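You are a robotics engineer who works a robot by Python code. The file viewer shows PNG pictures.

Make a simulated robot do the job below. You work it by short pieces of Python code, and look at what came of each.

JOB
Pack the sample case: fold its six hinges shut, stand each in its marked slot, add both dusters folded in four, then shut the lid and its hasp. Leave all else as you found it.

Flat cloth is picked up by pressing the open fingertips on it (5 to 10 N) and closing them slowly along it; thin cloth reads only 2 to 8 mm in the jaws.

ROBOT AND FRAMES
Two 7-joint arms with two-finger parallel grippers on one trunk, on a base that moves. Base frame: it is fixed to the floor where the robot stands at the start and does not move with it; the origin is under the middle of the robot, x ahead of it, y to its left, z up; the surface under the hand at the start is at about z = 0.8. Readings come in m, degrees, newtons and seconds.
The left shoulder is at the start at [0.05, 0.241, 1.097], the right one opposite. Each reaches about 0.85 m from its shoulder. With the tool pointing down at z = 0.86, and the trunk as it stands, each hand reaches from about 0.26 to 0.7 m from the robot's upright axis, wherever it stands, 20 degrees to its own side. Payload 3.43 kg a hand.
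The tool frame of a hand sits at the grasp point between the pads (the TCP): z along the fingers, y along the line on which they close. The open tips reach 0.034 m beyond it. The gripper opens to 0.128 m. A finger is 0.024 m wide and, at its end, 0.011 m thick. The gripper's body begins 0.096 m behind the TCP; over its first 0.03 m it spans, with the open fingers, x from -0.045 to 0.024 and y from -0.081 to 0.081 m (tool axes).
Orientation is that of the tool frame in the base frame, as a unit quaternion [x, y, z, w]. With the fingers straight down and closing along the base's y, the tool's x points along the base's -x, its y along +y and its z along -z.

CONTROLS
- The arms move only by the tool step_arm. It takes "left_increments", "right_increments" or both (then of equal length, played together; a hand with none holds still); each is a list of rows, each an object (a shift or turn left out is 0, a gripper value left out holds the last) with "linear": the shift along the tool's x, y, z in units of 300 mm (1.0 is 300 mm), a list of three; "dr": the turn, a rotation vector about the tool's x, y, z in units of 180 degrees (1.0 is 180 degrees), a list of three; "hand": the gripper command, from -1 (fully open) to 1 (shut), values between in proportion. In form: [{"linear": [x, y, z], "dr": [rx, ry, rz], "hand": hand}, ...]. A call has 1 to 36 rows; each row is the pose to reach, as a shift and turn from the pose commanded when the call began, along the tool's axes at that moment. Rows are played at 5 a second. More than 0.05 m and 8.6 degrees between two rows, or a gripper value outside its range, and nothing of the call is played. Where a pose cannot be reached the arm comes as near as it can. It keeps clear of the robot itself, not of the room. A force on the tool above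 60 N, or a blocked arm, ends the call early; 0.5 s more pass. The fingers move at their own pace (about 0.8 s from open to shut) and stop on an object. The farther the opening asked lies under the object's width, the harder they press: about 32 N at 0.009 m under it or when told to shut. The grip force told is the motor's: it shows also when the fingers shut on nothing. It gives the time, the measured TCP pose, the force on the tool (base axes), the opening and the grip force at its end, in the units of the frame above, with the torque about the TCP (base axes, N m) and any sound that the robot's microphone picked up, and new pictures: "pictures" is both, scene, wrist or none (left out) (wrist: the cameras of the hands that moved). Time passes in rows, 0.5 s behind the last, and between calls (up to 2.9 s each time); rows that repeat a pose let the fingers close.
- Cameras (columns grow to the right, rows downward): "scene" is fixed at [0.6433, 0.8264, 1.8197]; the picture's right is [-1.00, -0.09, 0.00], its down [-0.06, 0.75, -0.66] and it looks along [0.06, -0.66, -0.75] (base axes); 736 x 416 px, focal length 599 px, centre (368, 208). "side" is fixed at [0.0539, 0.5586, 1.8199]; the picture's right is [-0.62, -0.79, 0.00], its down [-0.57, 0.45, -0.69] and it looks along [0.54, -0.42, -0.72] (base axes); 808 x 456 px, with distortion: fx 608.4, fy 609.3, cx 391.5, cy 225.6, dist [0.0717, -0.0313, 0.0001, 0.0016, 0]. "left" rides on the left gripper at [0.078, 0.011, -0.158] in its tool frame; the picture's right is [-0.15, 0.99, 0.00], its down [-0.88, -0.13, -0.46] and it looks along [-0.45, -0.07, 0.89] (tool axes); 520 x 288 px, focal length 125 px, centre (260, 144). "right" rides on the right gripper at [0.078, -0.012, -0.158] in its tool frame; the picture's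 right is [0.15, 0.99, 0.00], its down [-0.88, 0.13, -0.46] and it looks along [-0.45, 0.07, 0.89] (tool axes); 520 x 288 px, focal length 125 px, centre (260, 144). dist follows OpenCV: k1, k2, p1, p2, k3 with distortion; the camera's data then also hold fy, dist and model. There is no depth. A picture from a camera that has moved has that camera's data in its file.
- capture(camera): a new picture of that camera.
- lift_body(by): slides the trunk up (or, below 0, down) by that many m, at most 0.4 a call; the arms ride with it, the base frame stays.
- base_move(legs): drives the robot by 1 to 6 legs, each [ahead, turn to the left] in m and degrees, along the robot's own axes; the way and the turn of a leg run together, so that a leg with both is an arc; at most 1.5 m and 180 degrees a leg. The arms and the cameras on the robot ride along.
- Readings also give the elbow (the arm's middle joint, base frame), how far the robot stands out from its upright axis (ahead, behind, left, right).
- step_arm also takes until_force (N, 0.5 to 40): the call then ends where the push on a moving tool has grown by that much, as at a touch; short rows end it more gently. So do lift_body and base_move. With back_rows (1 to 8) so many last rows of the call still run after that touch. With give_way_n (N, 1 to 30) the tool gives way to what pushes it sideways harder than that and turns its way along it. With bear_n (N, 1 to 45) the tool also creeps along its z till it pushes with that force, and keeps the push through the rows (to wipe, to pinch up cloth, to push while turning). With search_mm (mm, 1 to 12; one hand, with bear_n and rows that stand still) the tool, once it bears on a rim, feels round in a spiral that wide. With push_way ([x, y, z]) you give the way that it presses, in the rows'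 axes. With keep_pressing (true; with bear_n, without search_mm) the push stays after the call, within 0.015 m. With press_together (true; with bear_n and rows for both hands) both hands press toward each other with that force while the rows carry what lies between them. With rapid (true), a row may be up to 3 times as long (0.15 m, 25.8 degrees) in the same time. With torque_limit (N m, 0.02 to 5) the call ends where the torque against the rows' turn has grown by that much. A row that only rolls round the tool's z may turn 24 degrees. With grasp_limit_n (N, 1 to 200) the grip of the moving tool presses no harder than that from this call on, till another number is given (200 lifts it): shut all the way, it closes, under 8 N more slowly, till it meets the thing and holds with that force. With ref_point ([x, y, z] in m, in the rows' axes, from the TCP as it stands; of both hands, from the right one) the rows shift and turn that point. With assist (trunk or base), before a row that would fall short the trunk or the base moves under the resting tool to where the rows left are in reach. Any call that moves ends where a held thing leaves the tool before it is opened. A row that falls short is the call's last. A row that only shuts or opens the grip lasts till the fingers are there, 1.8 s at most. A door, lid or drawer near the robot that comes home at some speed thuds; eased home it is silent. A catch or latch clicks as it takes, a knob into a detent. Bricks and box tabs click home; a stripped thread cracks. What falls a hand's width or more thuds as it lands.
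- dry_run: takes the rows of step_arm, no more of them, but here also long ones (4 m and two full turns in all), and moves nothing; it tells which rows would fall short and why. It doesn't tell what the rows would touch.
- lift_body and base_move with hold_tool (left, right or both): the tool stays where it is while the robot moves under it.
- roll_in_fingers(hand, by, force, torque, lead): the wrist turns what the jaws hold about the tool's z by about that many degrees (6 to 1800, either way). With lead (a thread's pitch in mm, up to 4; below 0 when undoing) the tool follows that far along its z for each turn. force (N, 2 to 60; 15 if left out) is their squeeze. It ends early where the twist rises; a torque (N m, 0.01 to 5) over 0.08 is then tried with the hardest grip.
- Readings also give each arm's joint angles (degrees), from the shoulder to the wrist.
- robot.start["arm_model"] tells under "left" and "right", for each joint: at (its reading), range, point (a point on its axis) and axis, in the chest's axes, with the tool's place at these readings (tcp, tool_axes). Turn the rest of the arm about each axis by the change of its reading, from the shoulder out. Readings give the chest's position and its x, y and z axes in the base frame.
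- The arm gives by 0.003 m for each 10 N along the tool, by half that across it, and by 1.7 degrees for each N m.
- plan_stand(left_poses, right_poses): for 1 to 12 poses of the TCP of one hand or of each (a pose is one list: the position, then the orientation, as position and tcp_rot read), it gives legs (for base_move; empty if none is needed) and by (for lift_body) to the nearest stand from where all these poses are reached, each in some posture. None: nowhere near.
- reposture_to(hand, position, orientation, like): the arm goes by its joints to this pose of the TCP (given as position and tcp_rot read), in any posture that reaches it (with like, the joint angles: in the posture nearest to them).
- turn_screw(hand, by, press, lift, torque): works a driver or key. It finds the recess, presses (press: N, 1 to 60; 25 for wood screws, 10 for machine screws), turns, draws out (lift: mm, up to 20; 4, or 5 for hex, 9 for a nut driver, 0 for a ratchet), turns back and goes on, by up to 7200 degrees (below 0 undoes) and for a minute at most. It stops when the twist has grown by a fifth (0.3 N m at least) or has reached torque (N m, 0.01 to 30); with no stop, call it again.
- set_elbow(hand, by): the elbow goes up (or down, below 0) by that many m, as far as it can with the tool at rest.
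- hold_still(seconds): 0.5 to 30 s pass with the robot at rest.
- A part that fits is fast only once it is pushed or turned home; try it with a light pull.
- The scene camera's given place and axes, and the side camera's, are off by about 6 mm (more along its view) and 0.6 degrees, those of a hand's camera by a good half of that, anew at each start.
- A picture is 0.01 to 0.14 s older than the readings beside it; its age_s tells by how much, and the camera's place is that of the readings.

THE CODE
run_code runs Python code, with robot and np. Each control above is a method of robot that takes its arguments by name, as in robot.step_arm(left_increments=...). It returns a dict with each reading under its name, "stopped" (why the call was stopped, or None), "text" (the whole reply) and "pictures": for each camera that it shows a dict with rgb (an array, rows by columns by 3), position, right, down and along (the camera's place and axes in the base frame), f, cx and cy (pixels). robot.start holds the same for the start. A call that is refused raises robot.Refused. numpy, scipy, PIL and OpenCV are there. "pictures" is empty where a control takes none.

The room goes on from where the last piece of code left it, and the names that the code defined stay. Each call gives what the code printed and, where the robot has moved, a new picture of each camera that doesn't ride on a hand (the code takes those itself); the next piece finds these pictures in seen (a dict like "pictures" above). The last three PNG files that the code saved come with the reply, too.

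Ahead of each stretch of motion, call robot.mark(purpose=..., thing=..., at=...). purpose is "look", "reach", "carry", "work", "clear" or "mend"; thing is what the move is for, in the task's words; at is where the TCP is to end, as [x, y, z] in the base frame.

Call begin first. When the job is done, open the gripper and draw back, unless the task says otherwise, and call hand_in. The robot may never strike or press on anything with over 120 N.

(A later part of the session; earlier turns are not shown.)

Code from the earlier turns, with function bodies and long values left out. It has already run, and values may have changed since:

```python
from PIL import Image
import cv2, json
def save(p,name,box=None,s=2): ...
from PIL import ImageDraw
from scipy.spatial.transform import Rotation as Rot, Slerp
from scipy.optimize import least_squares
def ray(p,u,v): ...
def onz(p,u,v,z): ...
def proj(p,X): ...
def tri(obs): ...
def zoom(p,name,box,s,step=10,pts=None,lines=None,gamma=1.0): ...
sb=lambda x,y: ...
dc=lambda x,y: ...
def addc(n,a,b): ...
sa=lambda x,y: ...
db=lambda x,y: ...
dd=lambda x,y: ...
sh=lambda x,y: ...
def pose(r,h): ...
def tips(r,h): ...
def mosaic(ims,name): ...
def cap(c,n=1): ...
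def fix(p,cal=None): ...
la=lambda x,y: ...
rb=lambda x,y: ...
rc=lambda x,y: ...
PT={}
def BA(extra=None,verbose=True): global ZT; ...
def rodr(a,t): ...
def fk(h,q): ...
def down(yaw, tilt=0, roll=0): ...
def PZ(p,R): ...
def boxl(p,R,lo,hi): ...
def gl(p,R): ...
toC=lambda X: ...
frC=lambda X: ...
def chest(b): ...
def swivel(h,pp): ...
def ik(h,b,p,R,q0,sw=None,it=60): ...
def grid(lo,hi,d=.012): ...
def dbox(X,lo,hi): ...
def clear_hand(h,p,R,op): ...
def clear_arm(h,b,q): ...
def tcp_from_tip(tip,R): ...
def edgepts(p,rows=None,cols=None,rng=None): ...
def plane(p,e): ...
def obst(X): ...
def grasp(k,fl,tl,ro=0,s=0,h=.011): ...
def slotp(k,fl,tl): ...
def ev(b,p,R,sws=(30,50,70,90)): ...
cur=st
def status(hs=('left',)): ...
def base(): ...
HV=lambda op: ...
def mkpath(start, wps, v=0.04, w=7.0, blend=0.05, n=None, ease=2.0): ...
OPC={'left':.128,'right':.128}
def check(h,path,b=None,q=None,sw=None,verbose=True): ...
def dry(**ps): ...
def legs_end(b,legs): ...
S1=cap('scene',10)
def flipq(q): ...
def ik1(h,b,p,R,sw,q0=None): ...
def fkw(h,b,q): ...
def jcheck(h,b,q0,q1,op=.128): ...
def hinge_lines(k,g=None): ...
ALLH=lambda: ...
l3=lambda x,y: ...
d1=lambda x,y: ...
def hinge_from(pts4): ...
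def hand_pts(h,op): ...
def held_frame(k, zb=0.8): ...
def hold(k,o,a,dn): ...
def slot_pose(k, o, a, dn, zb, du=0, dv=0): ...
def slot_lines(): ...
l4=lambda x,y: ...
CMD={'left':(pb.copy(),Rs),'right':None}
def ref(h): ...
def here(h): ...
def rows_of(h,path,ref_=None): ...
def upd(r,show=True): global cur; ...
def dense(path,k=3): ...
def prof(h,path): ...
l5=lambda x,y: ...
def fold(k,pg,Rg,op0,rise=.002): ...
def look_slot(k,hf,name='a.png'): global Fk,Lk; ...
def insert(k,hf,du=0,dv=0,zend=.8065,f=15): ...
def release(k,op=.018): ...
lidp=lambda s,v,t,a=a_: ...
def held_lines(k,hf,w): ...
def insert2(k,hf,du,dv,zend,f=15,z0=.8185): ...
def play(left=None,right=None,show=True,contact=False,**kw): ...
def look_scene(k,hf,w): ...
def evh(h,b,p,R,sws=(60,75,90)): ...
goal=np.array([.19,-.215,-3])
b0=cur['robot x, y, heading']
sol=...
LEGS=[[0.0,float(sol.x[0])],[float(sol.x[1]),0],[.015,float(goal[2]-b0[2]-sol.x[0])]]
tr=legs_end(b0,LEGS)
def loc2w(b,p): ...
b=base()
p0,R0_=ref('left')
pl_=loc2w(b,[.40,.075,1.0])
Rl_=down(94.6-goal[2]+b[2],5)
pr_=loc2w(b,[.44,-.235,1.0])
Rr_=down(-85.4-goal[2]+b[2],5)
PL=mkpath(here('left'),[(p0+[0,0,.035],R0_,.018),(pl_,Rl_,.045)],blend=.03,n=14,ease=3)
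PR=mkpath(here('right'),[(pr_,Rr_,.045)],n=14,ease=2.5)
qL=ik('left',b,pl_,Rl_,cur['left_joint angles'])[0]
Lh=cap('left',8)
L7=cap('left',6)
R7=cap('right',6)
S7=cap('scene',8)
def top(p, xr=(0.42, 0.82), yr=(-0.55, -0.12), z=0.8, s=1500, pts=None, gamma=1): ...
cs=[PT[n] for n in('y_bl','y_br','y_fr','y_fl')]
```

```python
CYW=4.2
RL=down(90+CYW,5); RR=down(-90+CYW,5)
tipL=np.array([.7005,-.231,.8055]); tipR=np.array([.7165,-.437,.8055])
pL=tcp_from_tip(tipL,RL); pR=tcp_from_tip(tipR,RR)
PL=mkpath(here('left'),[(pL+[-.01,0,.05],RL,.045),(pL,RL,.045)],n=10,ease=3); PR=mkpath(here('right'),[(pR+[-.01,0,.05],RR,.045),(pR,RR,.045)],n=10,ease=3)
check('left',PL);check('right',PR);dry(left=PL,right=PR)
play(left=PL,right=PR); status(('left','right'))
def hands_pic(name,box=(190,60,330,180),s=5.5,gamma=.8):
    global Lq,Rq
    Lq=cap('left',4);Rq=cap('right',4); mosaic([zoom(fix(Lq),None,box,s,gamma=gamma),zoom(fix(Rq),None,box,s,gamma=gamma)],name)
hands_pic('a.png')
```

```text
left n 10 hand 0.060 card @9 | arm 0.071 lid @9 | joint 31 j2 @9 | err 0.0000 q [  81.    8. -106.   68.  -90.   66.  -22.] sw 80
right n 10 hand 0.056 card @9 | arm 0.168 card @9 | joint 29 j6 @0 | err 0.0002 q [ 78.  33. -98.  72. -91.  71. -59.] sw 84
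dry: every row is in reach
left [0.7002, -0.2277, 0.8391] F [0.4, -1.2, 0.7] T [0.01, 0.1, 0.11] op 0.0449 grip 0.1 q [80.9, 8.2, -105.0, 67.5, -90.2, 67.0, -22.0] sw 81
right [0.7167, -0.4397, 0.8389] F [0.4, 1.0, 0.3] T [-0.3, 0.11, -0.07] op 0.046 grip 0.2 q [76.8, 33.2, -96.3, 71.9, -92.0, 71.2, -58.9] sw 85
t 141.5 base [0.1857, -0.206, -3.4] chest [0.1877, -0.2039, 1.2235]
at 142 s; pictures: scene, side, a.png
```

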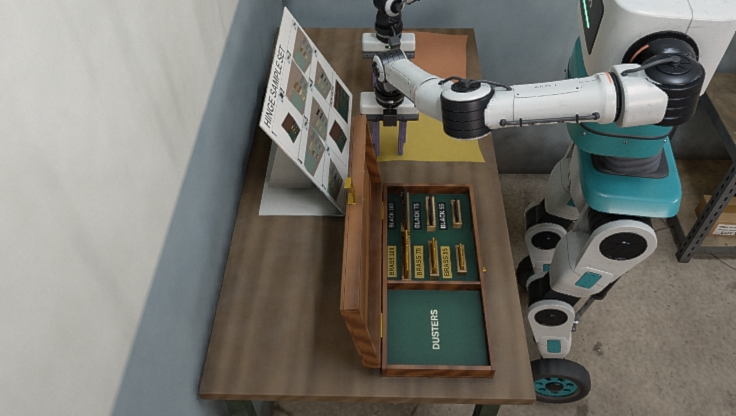

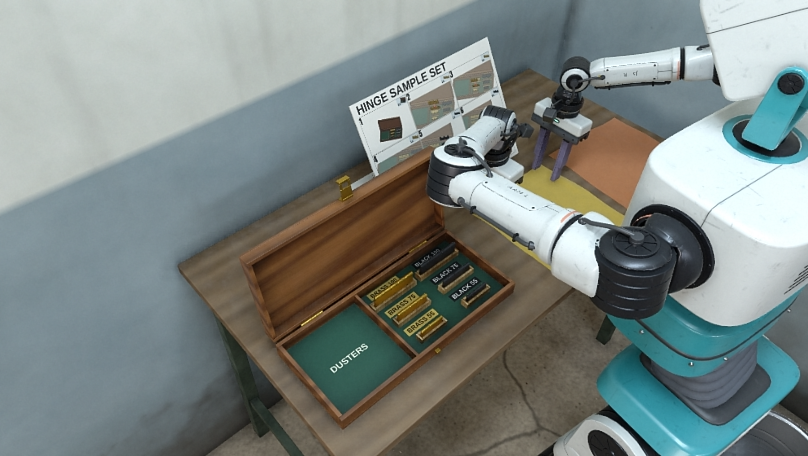

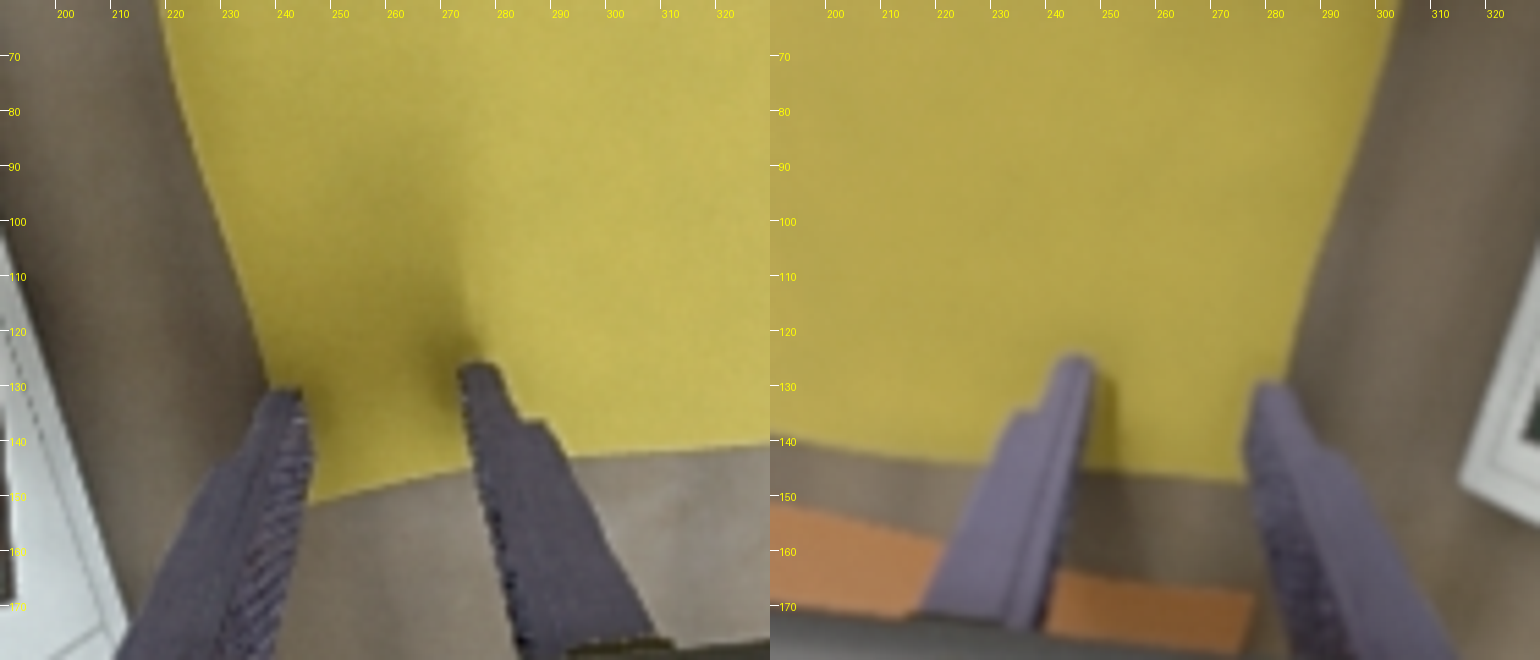

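```python
def pinch_rows(h,op0,shift,n=9,still=6):
    p,R=ref(h); sh_=np.array(shift,float)
    return [(p,R,op0)]*still+[(p+sh_*(i+1)/n,R,op0*(1-(i+1)/n)) for i in range(n)]+[(p+sh_,R,0)]
ex=np.array([np.cos(np.radians(CYW)),np.sin(np.radians(CYW)),0]); ey=np.array([-ex[1],ex[0],0])
robot.mark(purpose='work',thing='yellow duster',at=(pL-ex*.009-[0,0,.004]).tolist())
play(left=pinch_rows('left',.045,-ex*.009),right=pinch_rows('right',.045,-ex*.009),bear_n=7,contact=True); status(('left','right'))
hands_pic('a.png',(170,30,350,180),4.3)
Sq=cap('scene',4);Dq=cap('side',4)
mosaic([zoom(Sq,None,(350,70,500,180),5),zoom(Dq,None,(490,130,640,240),5)],'b.png')
```

```text
left [0.6931, -0.229, 0.836] F [3.3, -0.8, 7.1] T [0.56, 0.44, -0.17] op 0.002 grip 31.9 q [80.7, 8.5, -105.3, 69.2, -91.1, 66.4, -20.5] sw 81
right [0.709, -0.4387, 0.8361] F [2.6, 1.2, 5.6] T [-0.18, 0.26, -0.07] op 0.009 grip 32.7 q [76.5, 34.3, -96.5, 74.3, -93.0, 70.5, -57.2] sw 85
t 149.9 base [0.1857, -0.206, -3.4] chest [0.1868, -0.2036, 1.2235]
at 150 s; pictures: scene, side, a.png, b.png
```

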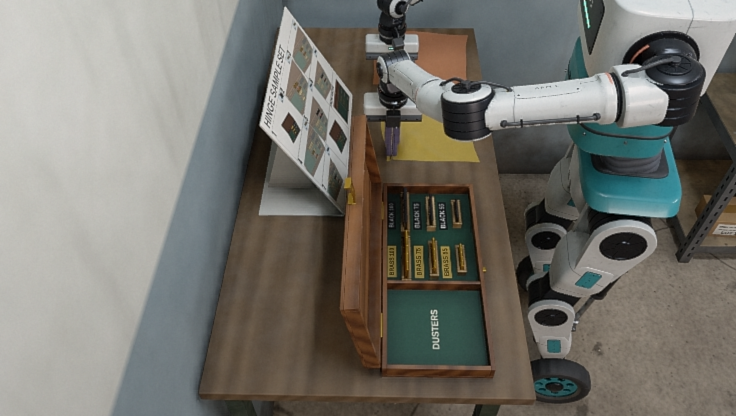

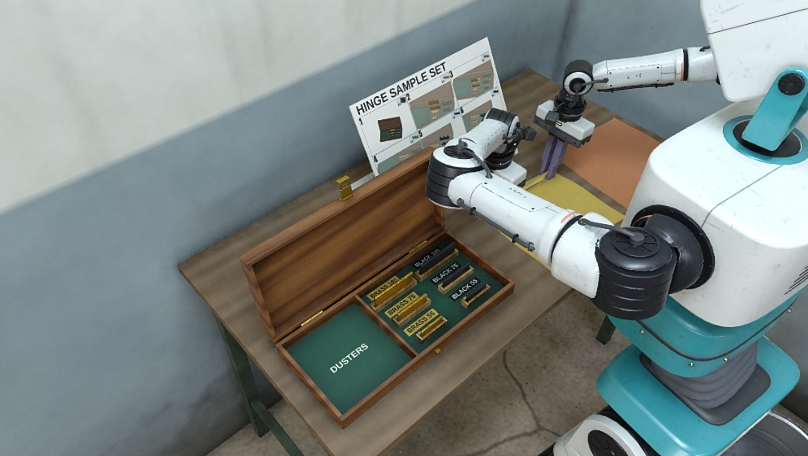

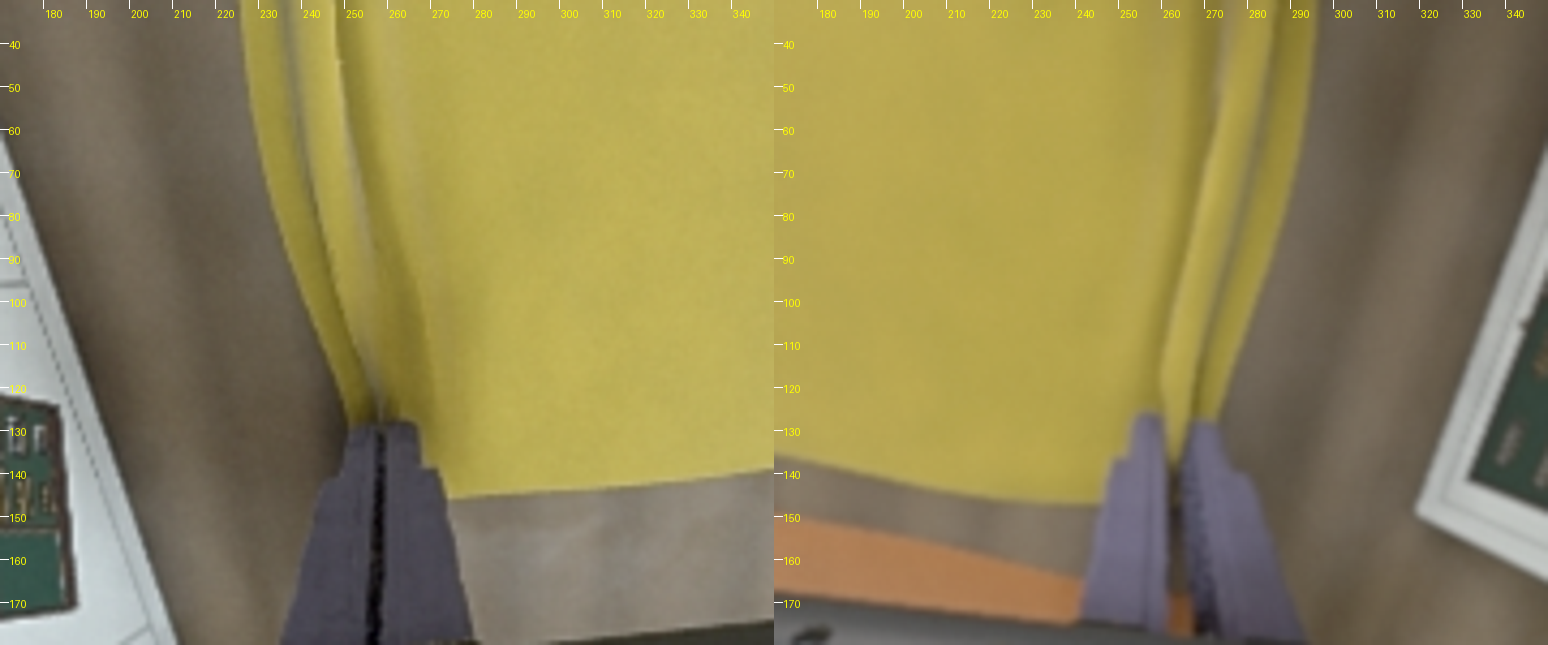

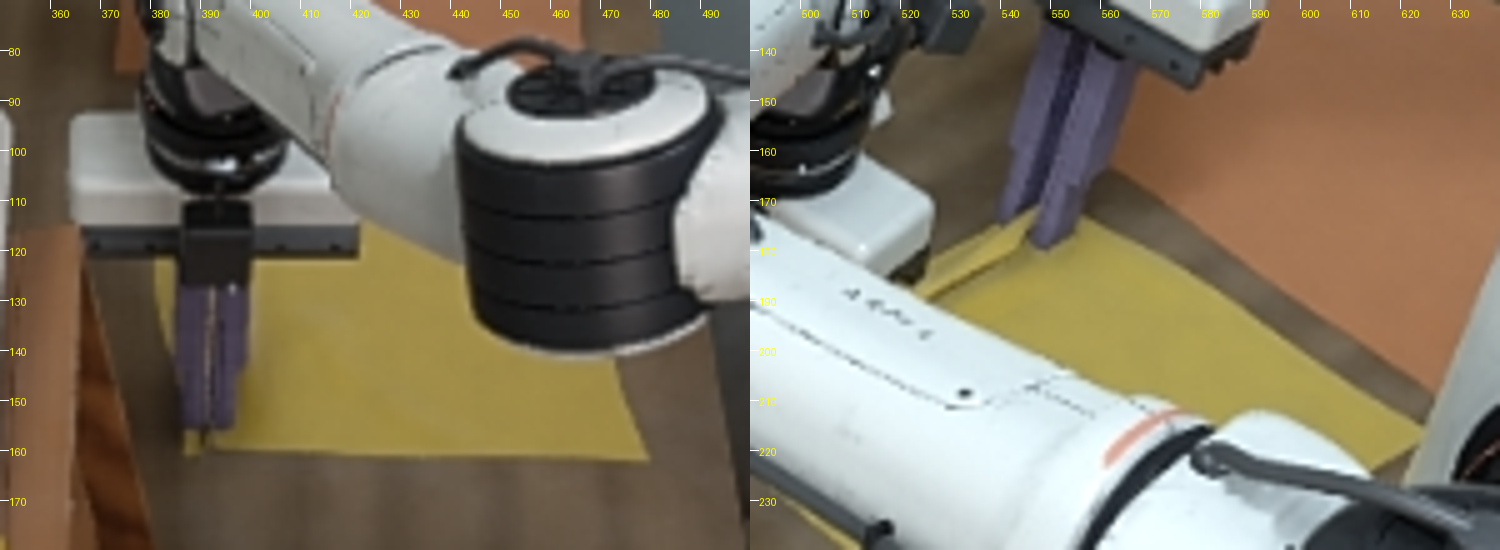

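```python
nl=onz(fix(Sq),350+650/5,70+460/5,.8); nr=onz(fix(Dq),490+(1425-750)/5,130+427/5,.8); print(nl,nr)
def tipof(h): p,R=pose(cur,h); return p+R.apply([0,0,.034])
def arc(h,R,end,apex,n=16,zend=.813):
    t0=tipof(h); out=[]
    k_=np.arange(n)+.5; vel=np.minimum(1,np.minimum(k_,n-k_)/2.); ts=np.cumsum(vel)/vel.sum()
    for t in ts:
        a=np.pi*t; f=(1-np.cos(a))/2*.6+.4*t
        X=t0+(np.array([end[0],end[1],zend])-t0)*f; X[2]+=apex*np.sin(a)
        out.append((tcp_from_tip(X,R),R,0))
    return out
tl,tr_=tipof('left'),tipof('right')
dl=(tl-nl)@ex; dr=(tr_-nr)@ex; print(dl,dr)
endL=tl-ex*(dl-.052); endR=tr_-ex*(dr-.052); print(endL,endR)
PL=arc('left',RL,endL,.06); PR=arc('right',RR,endR,.06)
check('left',PL);check('right',PR);dry(left=PL,right=PR)
robot.mark(purpose='work',thing='yellow duster',at=PL[-1][0].tolist())
play(left=PL,right=PR); status(('left','right'))
hands_pic('a.png',(170,0,350,180),4.3)
Sq=cap('scene',4);Dq=cap('side',4)
mosaic([zoom(Sq,None,(370,70,520,180),5),zoom(Dq,None,(500,150,650,290),5)],'b.png')
mosaic([top(Lq,s=1700),top(Rq,s=1700)],'c.png')
```

```text
[ 0.48025437 -0.21667284  0.8       ] [ 0.50616719 -0.47500256  0.8       ]
0.21140480459966893 0.20510174528791855
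[ 0.53437863 -0.24369308  0.80213522] [ 0.55624958 -0.44698289  0.80222654]
left n 16 hand 0.074 lid @0 | arm 0.075 lid @0 | joint 32 j2 @0 | err 0.0002 q [  84.   12. -110.  105. -103.   66.   14.] sw 81
right n 16 hand 0.087 card @0 | arm 0.175 card @0 | joint 30 j4 @14 | err 0.0002 q [  76.   56. -101.  114. -104.   69.  -37.] sw 84
dry: every row is in reach
left off target by [-0.0015 -0.0004 -0.0044] 0.2
right off target by [-0.0013 -0.0008 -0.003 ] 0.4
left [0.5327, -0.2411, 0.8425] F [0.7, -1.3, 0.3] T [0.16, 0.25, 0.06] op 0.002 grip 32.7 q [83.0, 11.8, -110.4, 104.2, -103.6, 65.9, 13.8] sw 81
right [0.5552, -0.4507, 0.8439] F [-0.3, 1.0, -0.1] T [-0.31, -0.14, -0.05] op 0.009 grip 32.1 q [75.8, 55.6, -101.2, 113.9, -103.8, 69.0, -37.0] sw 84
t 153.6 base [0.1857, -0.206, -3.4] chest [0.1877, -0.2038, 1.2247]
at 154 s; pictures: scene, side, a.png, b.png, c.png
```

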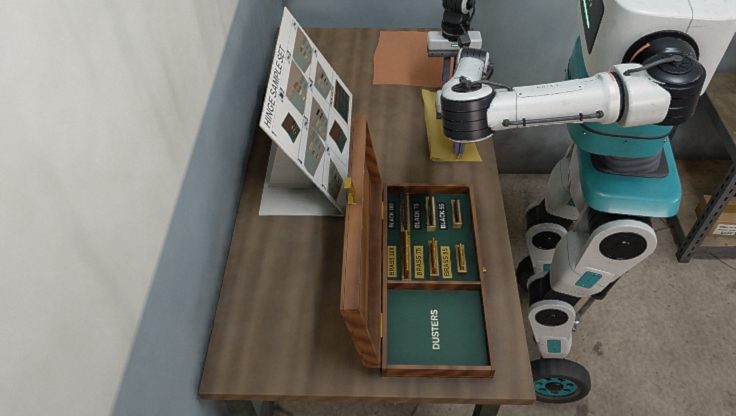

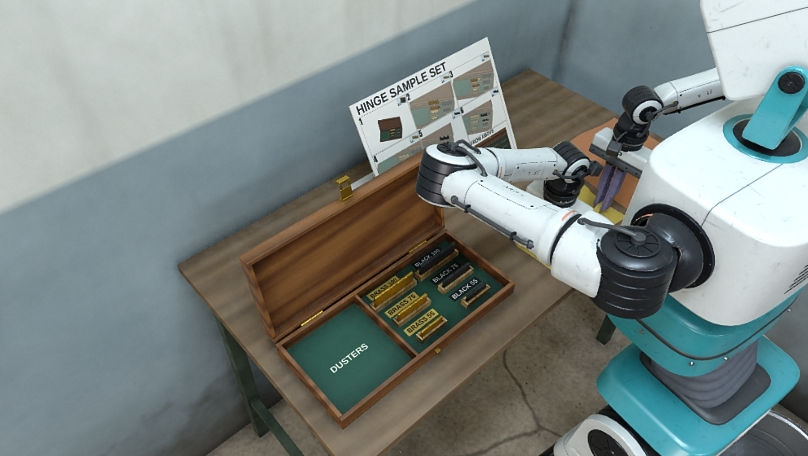

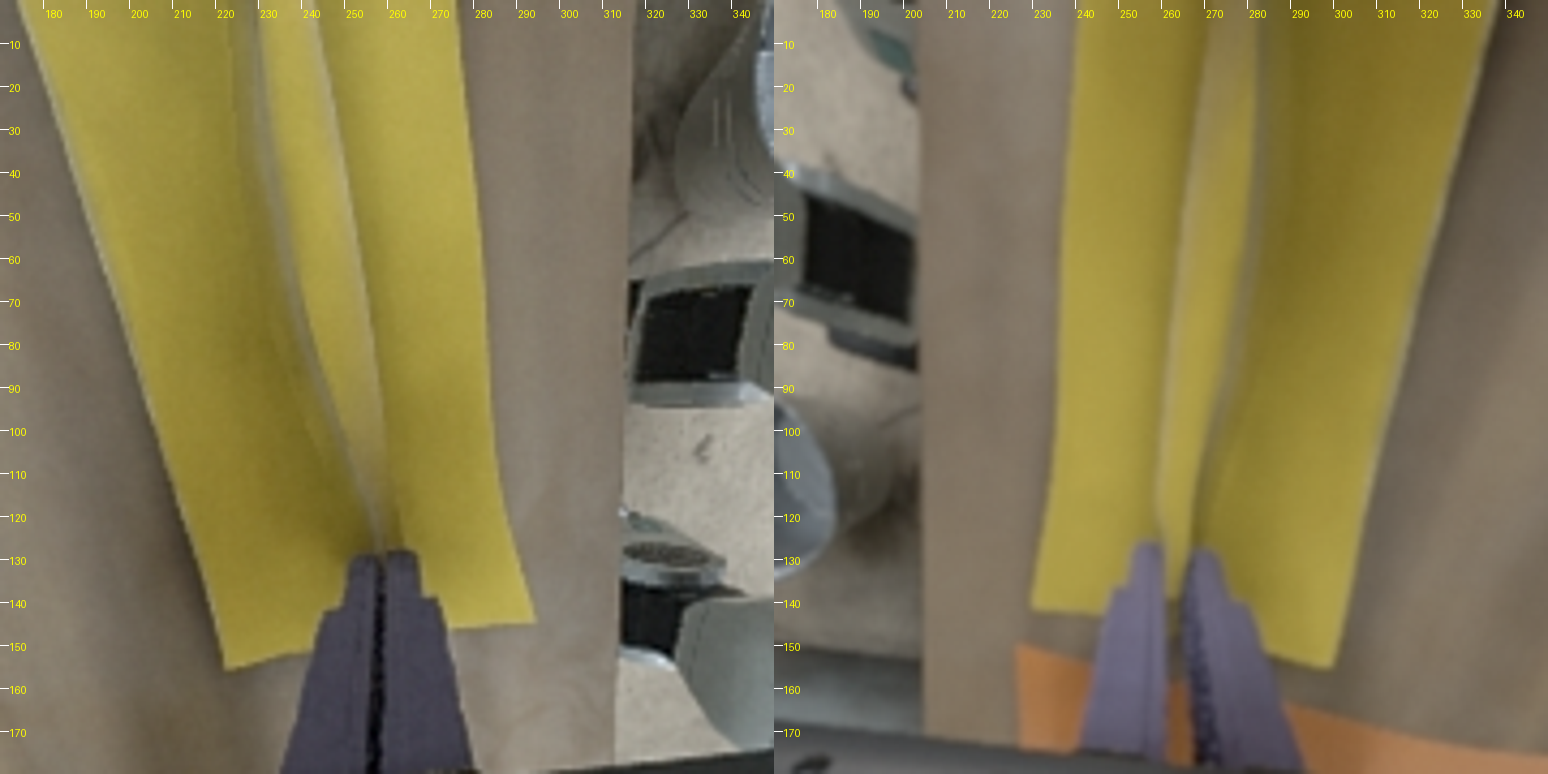

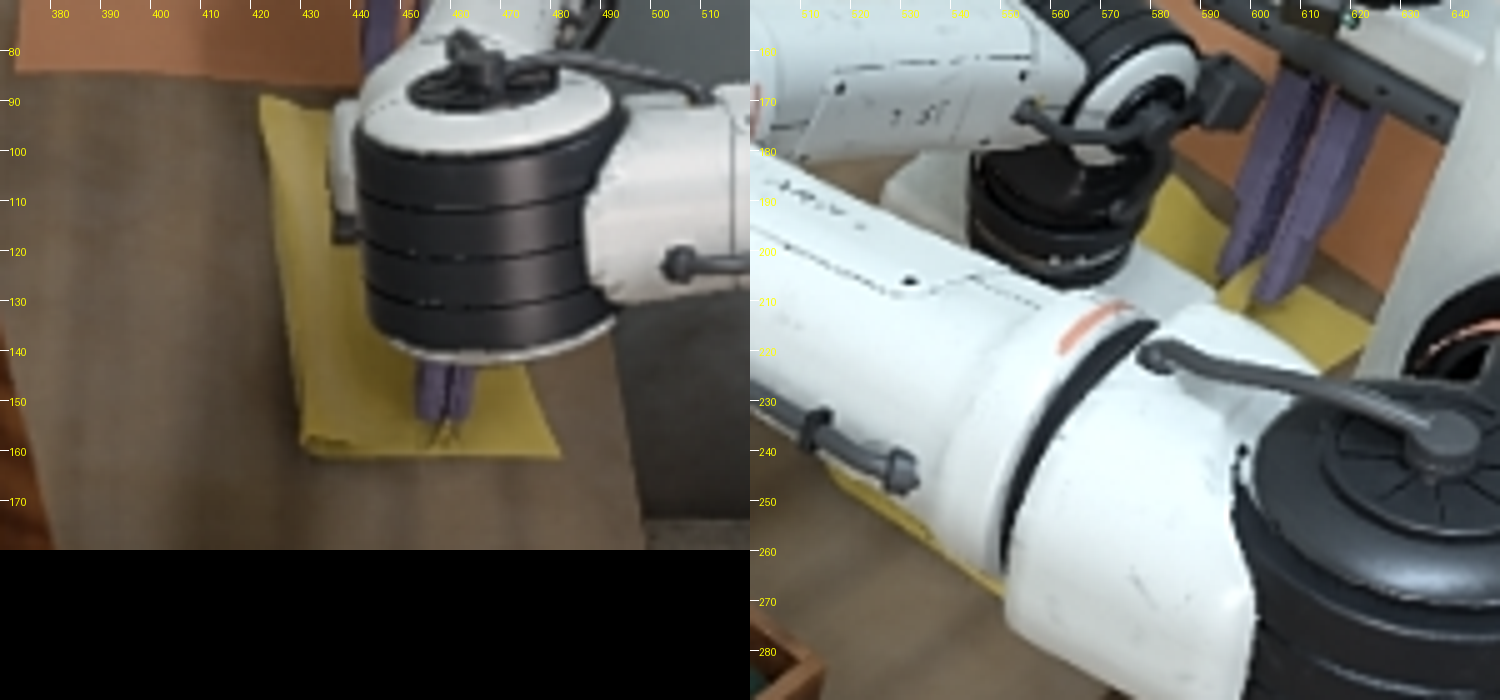

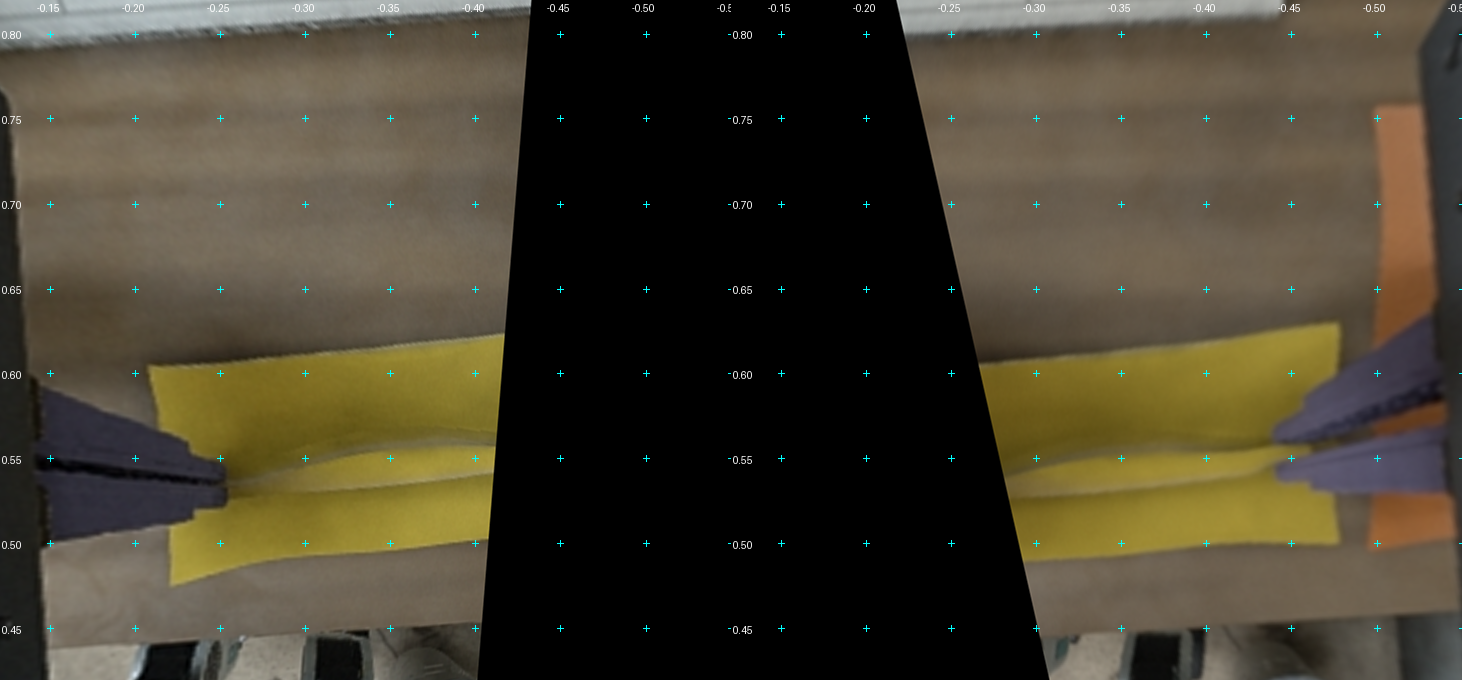

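```python
def unpinch(h,dirv,op=.065,dz=.004,n=4):
    p,R=ref(h); d=np.array(dirv)
    return [(p+[0,0,dz*.5],R,.018),(p+[0,0,dz*.5],R,.018)]+[(p+d*(op-.018)/2*(i+1)/n+[0,0,dz],R,.018+(op-.018)*(i+1)/n) for i in range(n)]
PL=unpinch('left',-ex);PR=unpinch('right',-ex)
robot.mark(purpose='clear',thing='yellow duster',at=PL[-1][0].tolist())
play(left=PL,right=PR); status(('left','right'))
hands_pic('a.png',(170,0,350,180),4.3)
Sq=cap('scene',4);Dq=cap('side',4)
mosaic([zoom(Sq,None,(400,120,500,180),8),zoom(Dq,None,(560,180,650,250),7)],'b.png')
mosaic([top(Lq,s=1700),top(Rq,s=1700)],'c.png')
```

```text
left [0.5095, -0.2421, 0.8465] F [-0.2, -1.2, 1.8] T [0.42, -0.02, -0.06] op 0.0644 grip 0.1 q [83.0, 11.3, -110.6, 108.4, -105.6, 66.9, 18.9] sw 82
right [0.5318, -0.4525, 0.8475] F [1.2, 0.1, -0.3] T [-0.02, 0.32, -0.1] op 0.0655 grip 0.1 q [75.3, 58.7, -101.5, 119.3, -105.9, 69.2, -34.5] sw 84
t 155.1 base [0.1857, -0.206, -3.4] chest [0.1877, -0.2039, 1.2246]
at 155 s; pictures: scene, side, a.png, b.png, c.png
```

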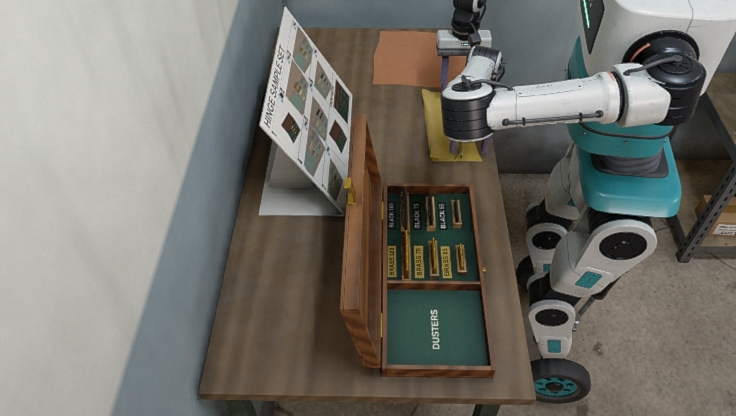

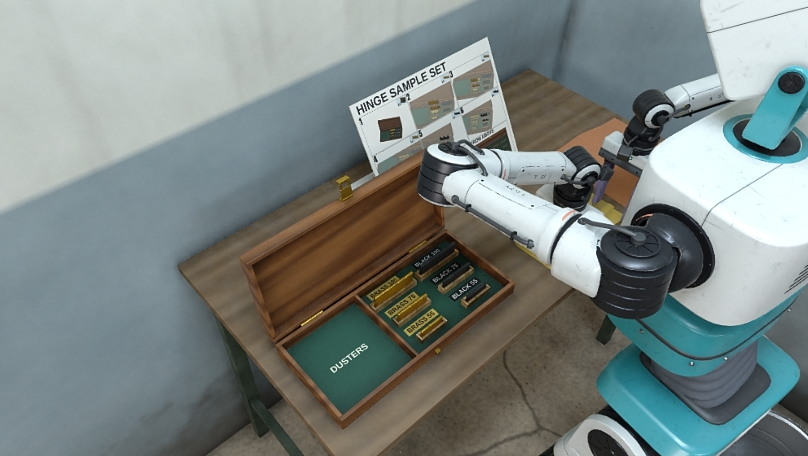

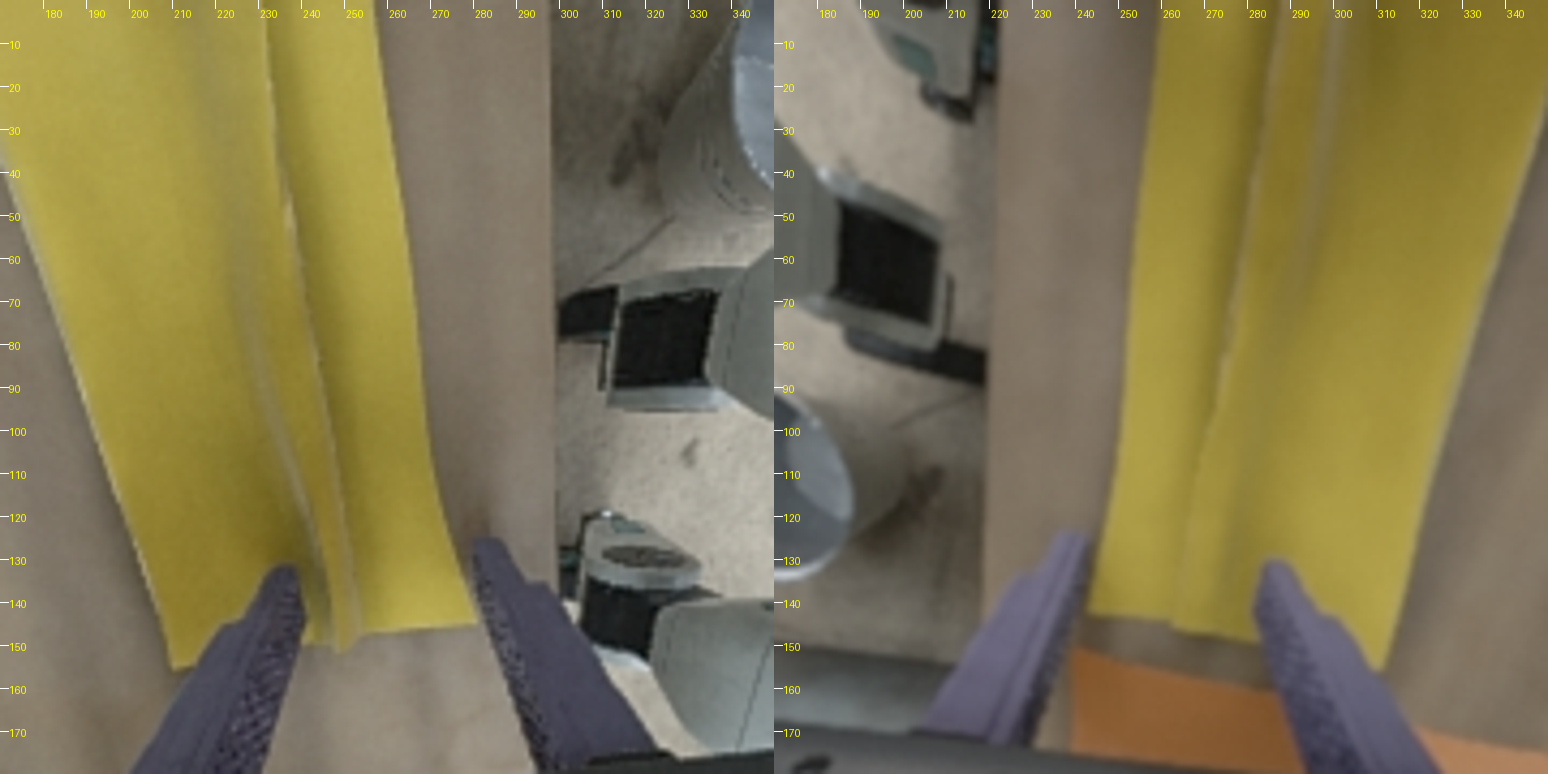

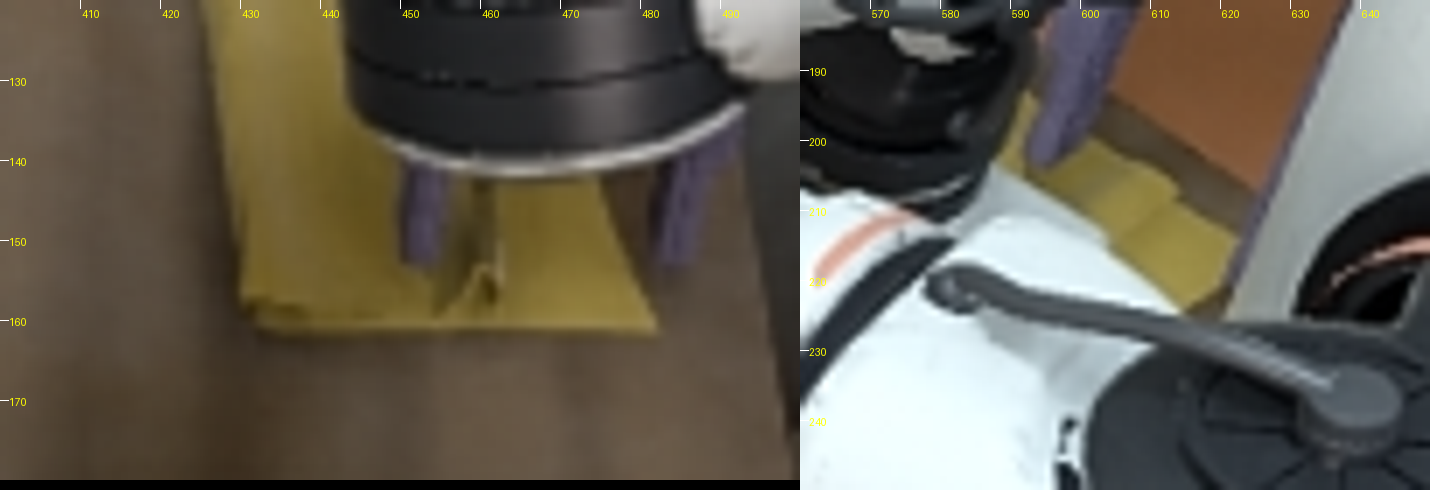

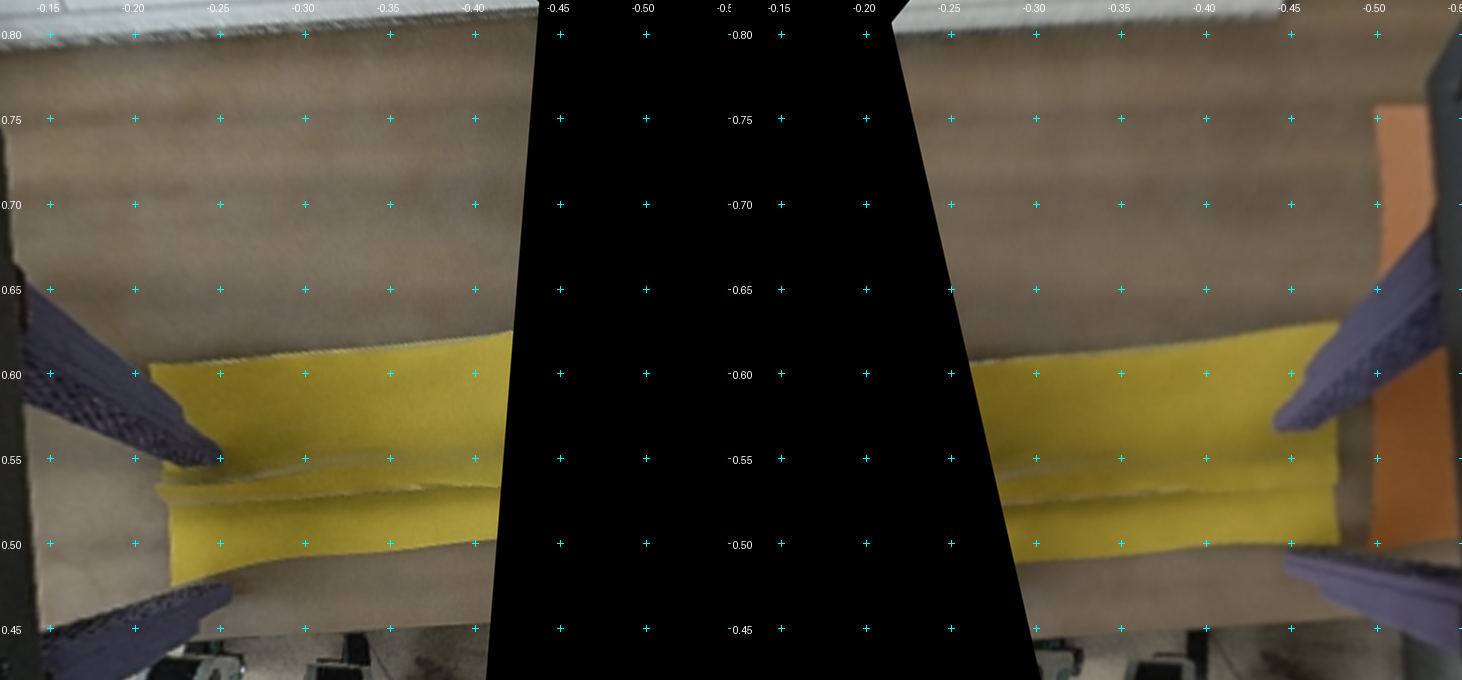

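```python
Sq=cap('scene',16);Dq=cap('side',12);Lq=cap('left',12);Rq=cap('right',12)
def enh(p,box,s,lo=2,hi=99.5):
    a=p['rgb'][box[1]:box[3],box[0]:box[2]].astype(float); g=a.mean(2); l,h=np.percentile(g,[lo,hi])
    a=np.clip((a-l*.7)/(h*1.35-l*.7),0,1)*255
    return Image.fromarray(a.astype(np.uint8)).resize((int(a.shape[1]*s),int(a.shape[0]*s)),Image.LANCZOS)
mosaic([enh(Sq,(425,138,485,168),24)],'a.png')
mosaic([enh(Lq,(215,70,285,165),10),enh(Rq,(240,70,310,165),10)],'b.png')
mosaic([enh(Dq,(585,188,630,228),22)],'c.png')
```

```text
at 155 s; pictures: a.png, b.png, c.png
```

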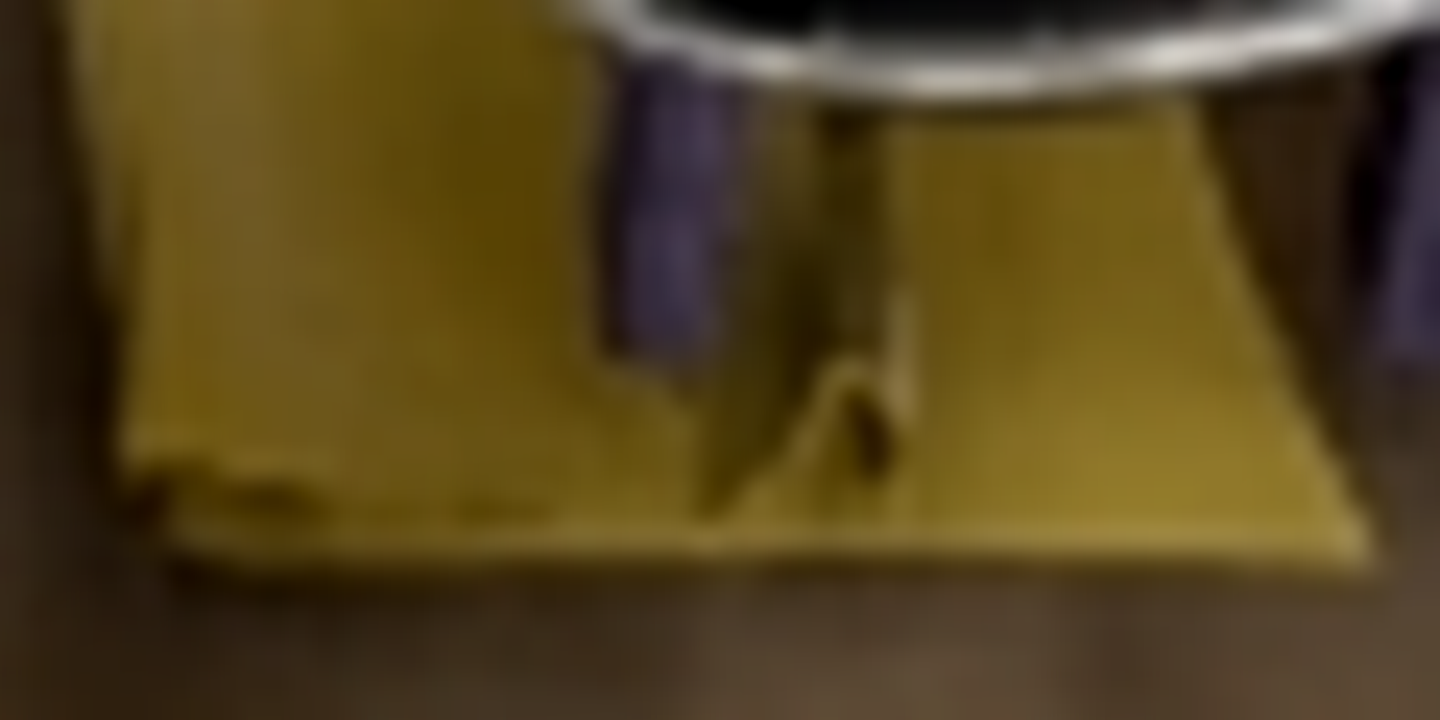

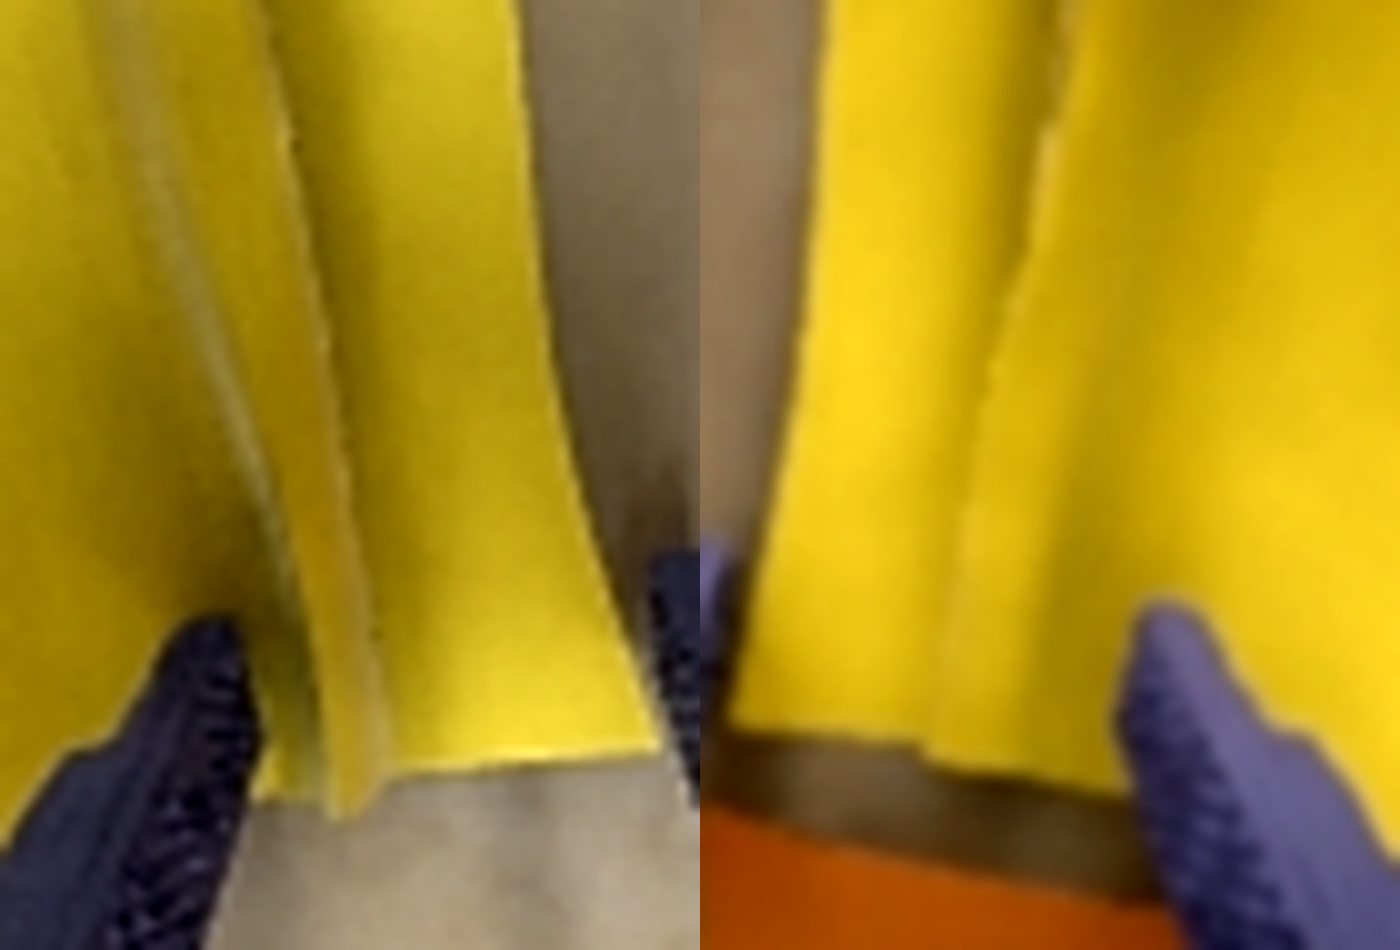

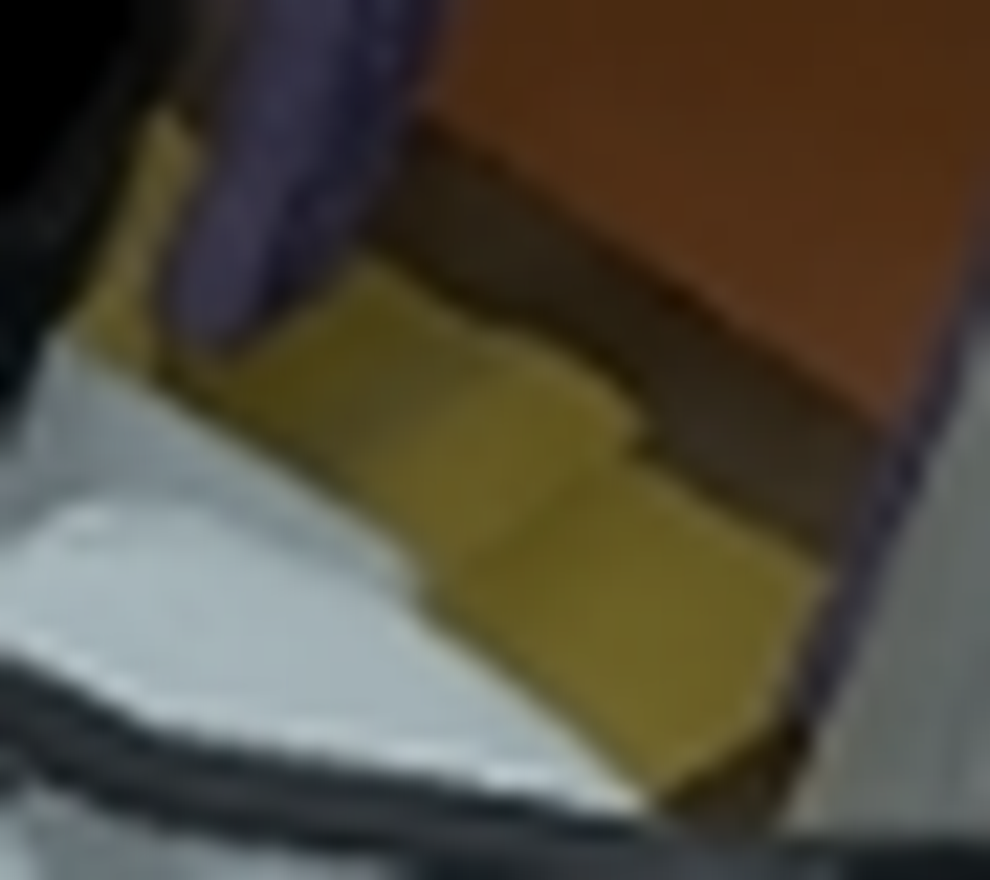

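```python
def stroke(h,R,back,dist,ztip=.8072,n=12):
    p,_=ref(h); z=ztip+.034*np.cos(np.radians(5))
    a=p+ex*back; b=a.copy(); b[2]=z; c=b-ex*dist
    return mkpath(here(h),[(a,R,None),(b,R,None)],n=3,blend=.004,ease=0)+mkpath((b,R,OPC[h]),[(c,R,None)],n=n,ease=1.5)
PL=stroke('left',RL,.013,.075);PR=stroke('right',RR,.003,.07)
check('left',PL);check('right',PR);dry(left=PL,right=PR)
robot.mark(purpose='mend',thing='yellow duster',at=PL[-1][0].tolist())
play(left=PL,right=PR); status(('left','right'))
Sq=cap('scene',8);Dq=cap('side',4);Lq=cap('left',6);Rq=cap('right',6)
mosaic([enh(Sq,(415,128,500,173),17)],'a.png')
mosaic([enh(Lq,(150,0,290,175),5.5),enh(Rq,(230,0,370,175),5.5)],'b.png')
mosaic([top(Lq,s=1700),top(Rq,s=1700)],'c.png')
```

```text
left n 15 hand 0.115 case @2 | arm 0.154 hasp @2 | joint 28 j4 @14 | err 0.0001 q [  81.    7. -112.  116. -112.   69.   32.] sw 85
right n 15 hand 0.226 card @2 | arm 0.322 card @2 | joint 12 j4 @14 | err 0.0001 q [  72.   66. -105.  132. -115.   68.  -28.] sw 82
dry: every row is in reach
left [0.447, -0.2473, 0.8409] F [0.7, -2.0, 1.7] T [0.62, 0.05, -0.09] op 0.0644 grip 0.0 q [81.1, 7.1, -112.5, 116.2, -112.1, 69.2, 32.2] sw 84
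right [0.465, -0.4571, 0.8406] F [1.2, -0.1, -0.3] T [0.11, 0.39, -0.04] op 0.0655 grip 0.2 q [71.0, 66.7, -103.7, 131.5, -114.6, 68.0, -28.5] sw 83
t 158.6 base [0.1857, -0.206, -3.4] chest [0.1877, -0.2038, 1.2242]
at 159 s; pictures: scene, side, a.png, b.png, c.png
```

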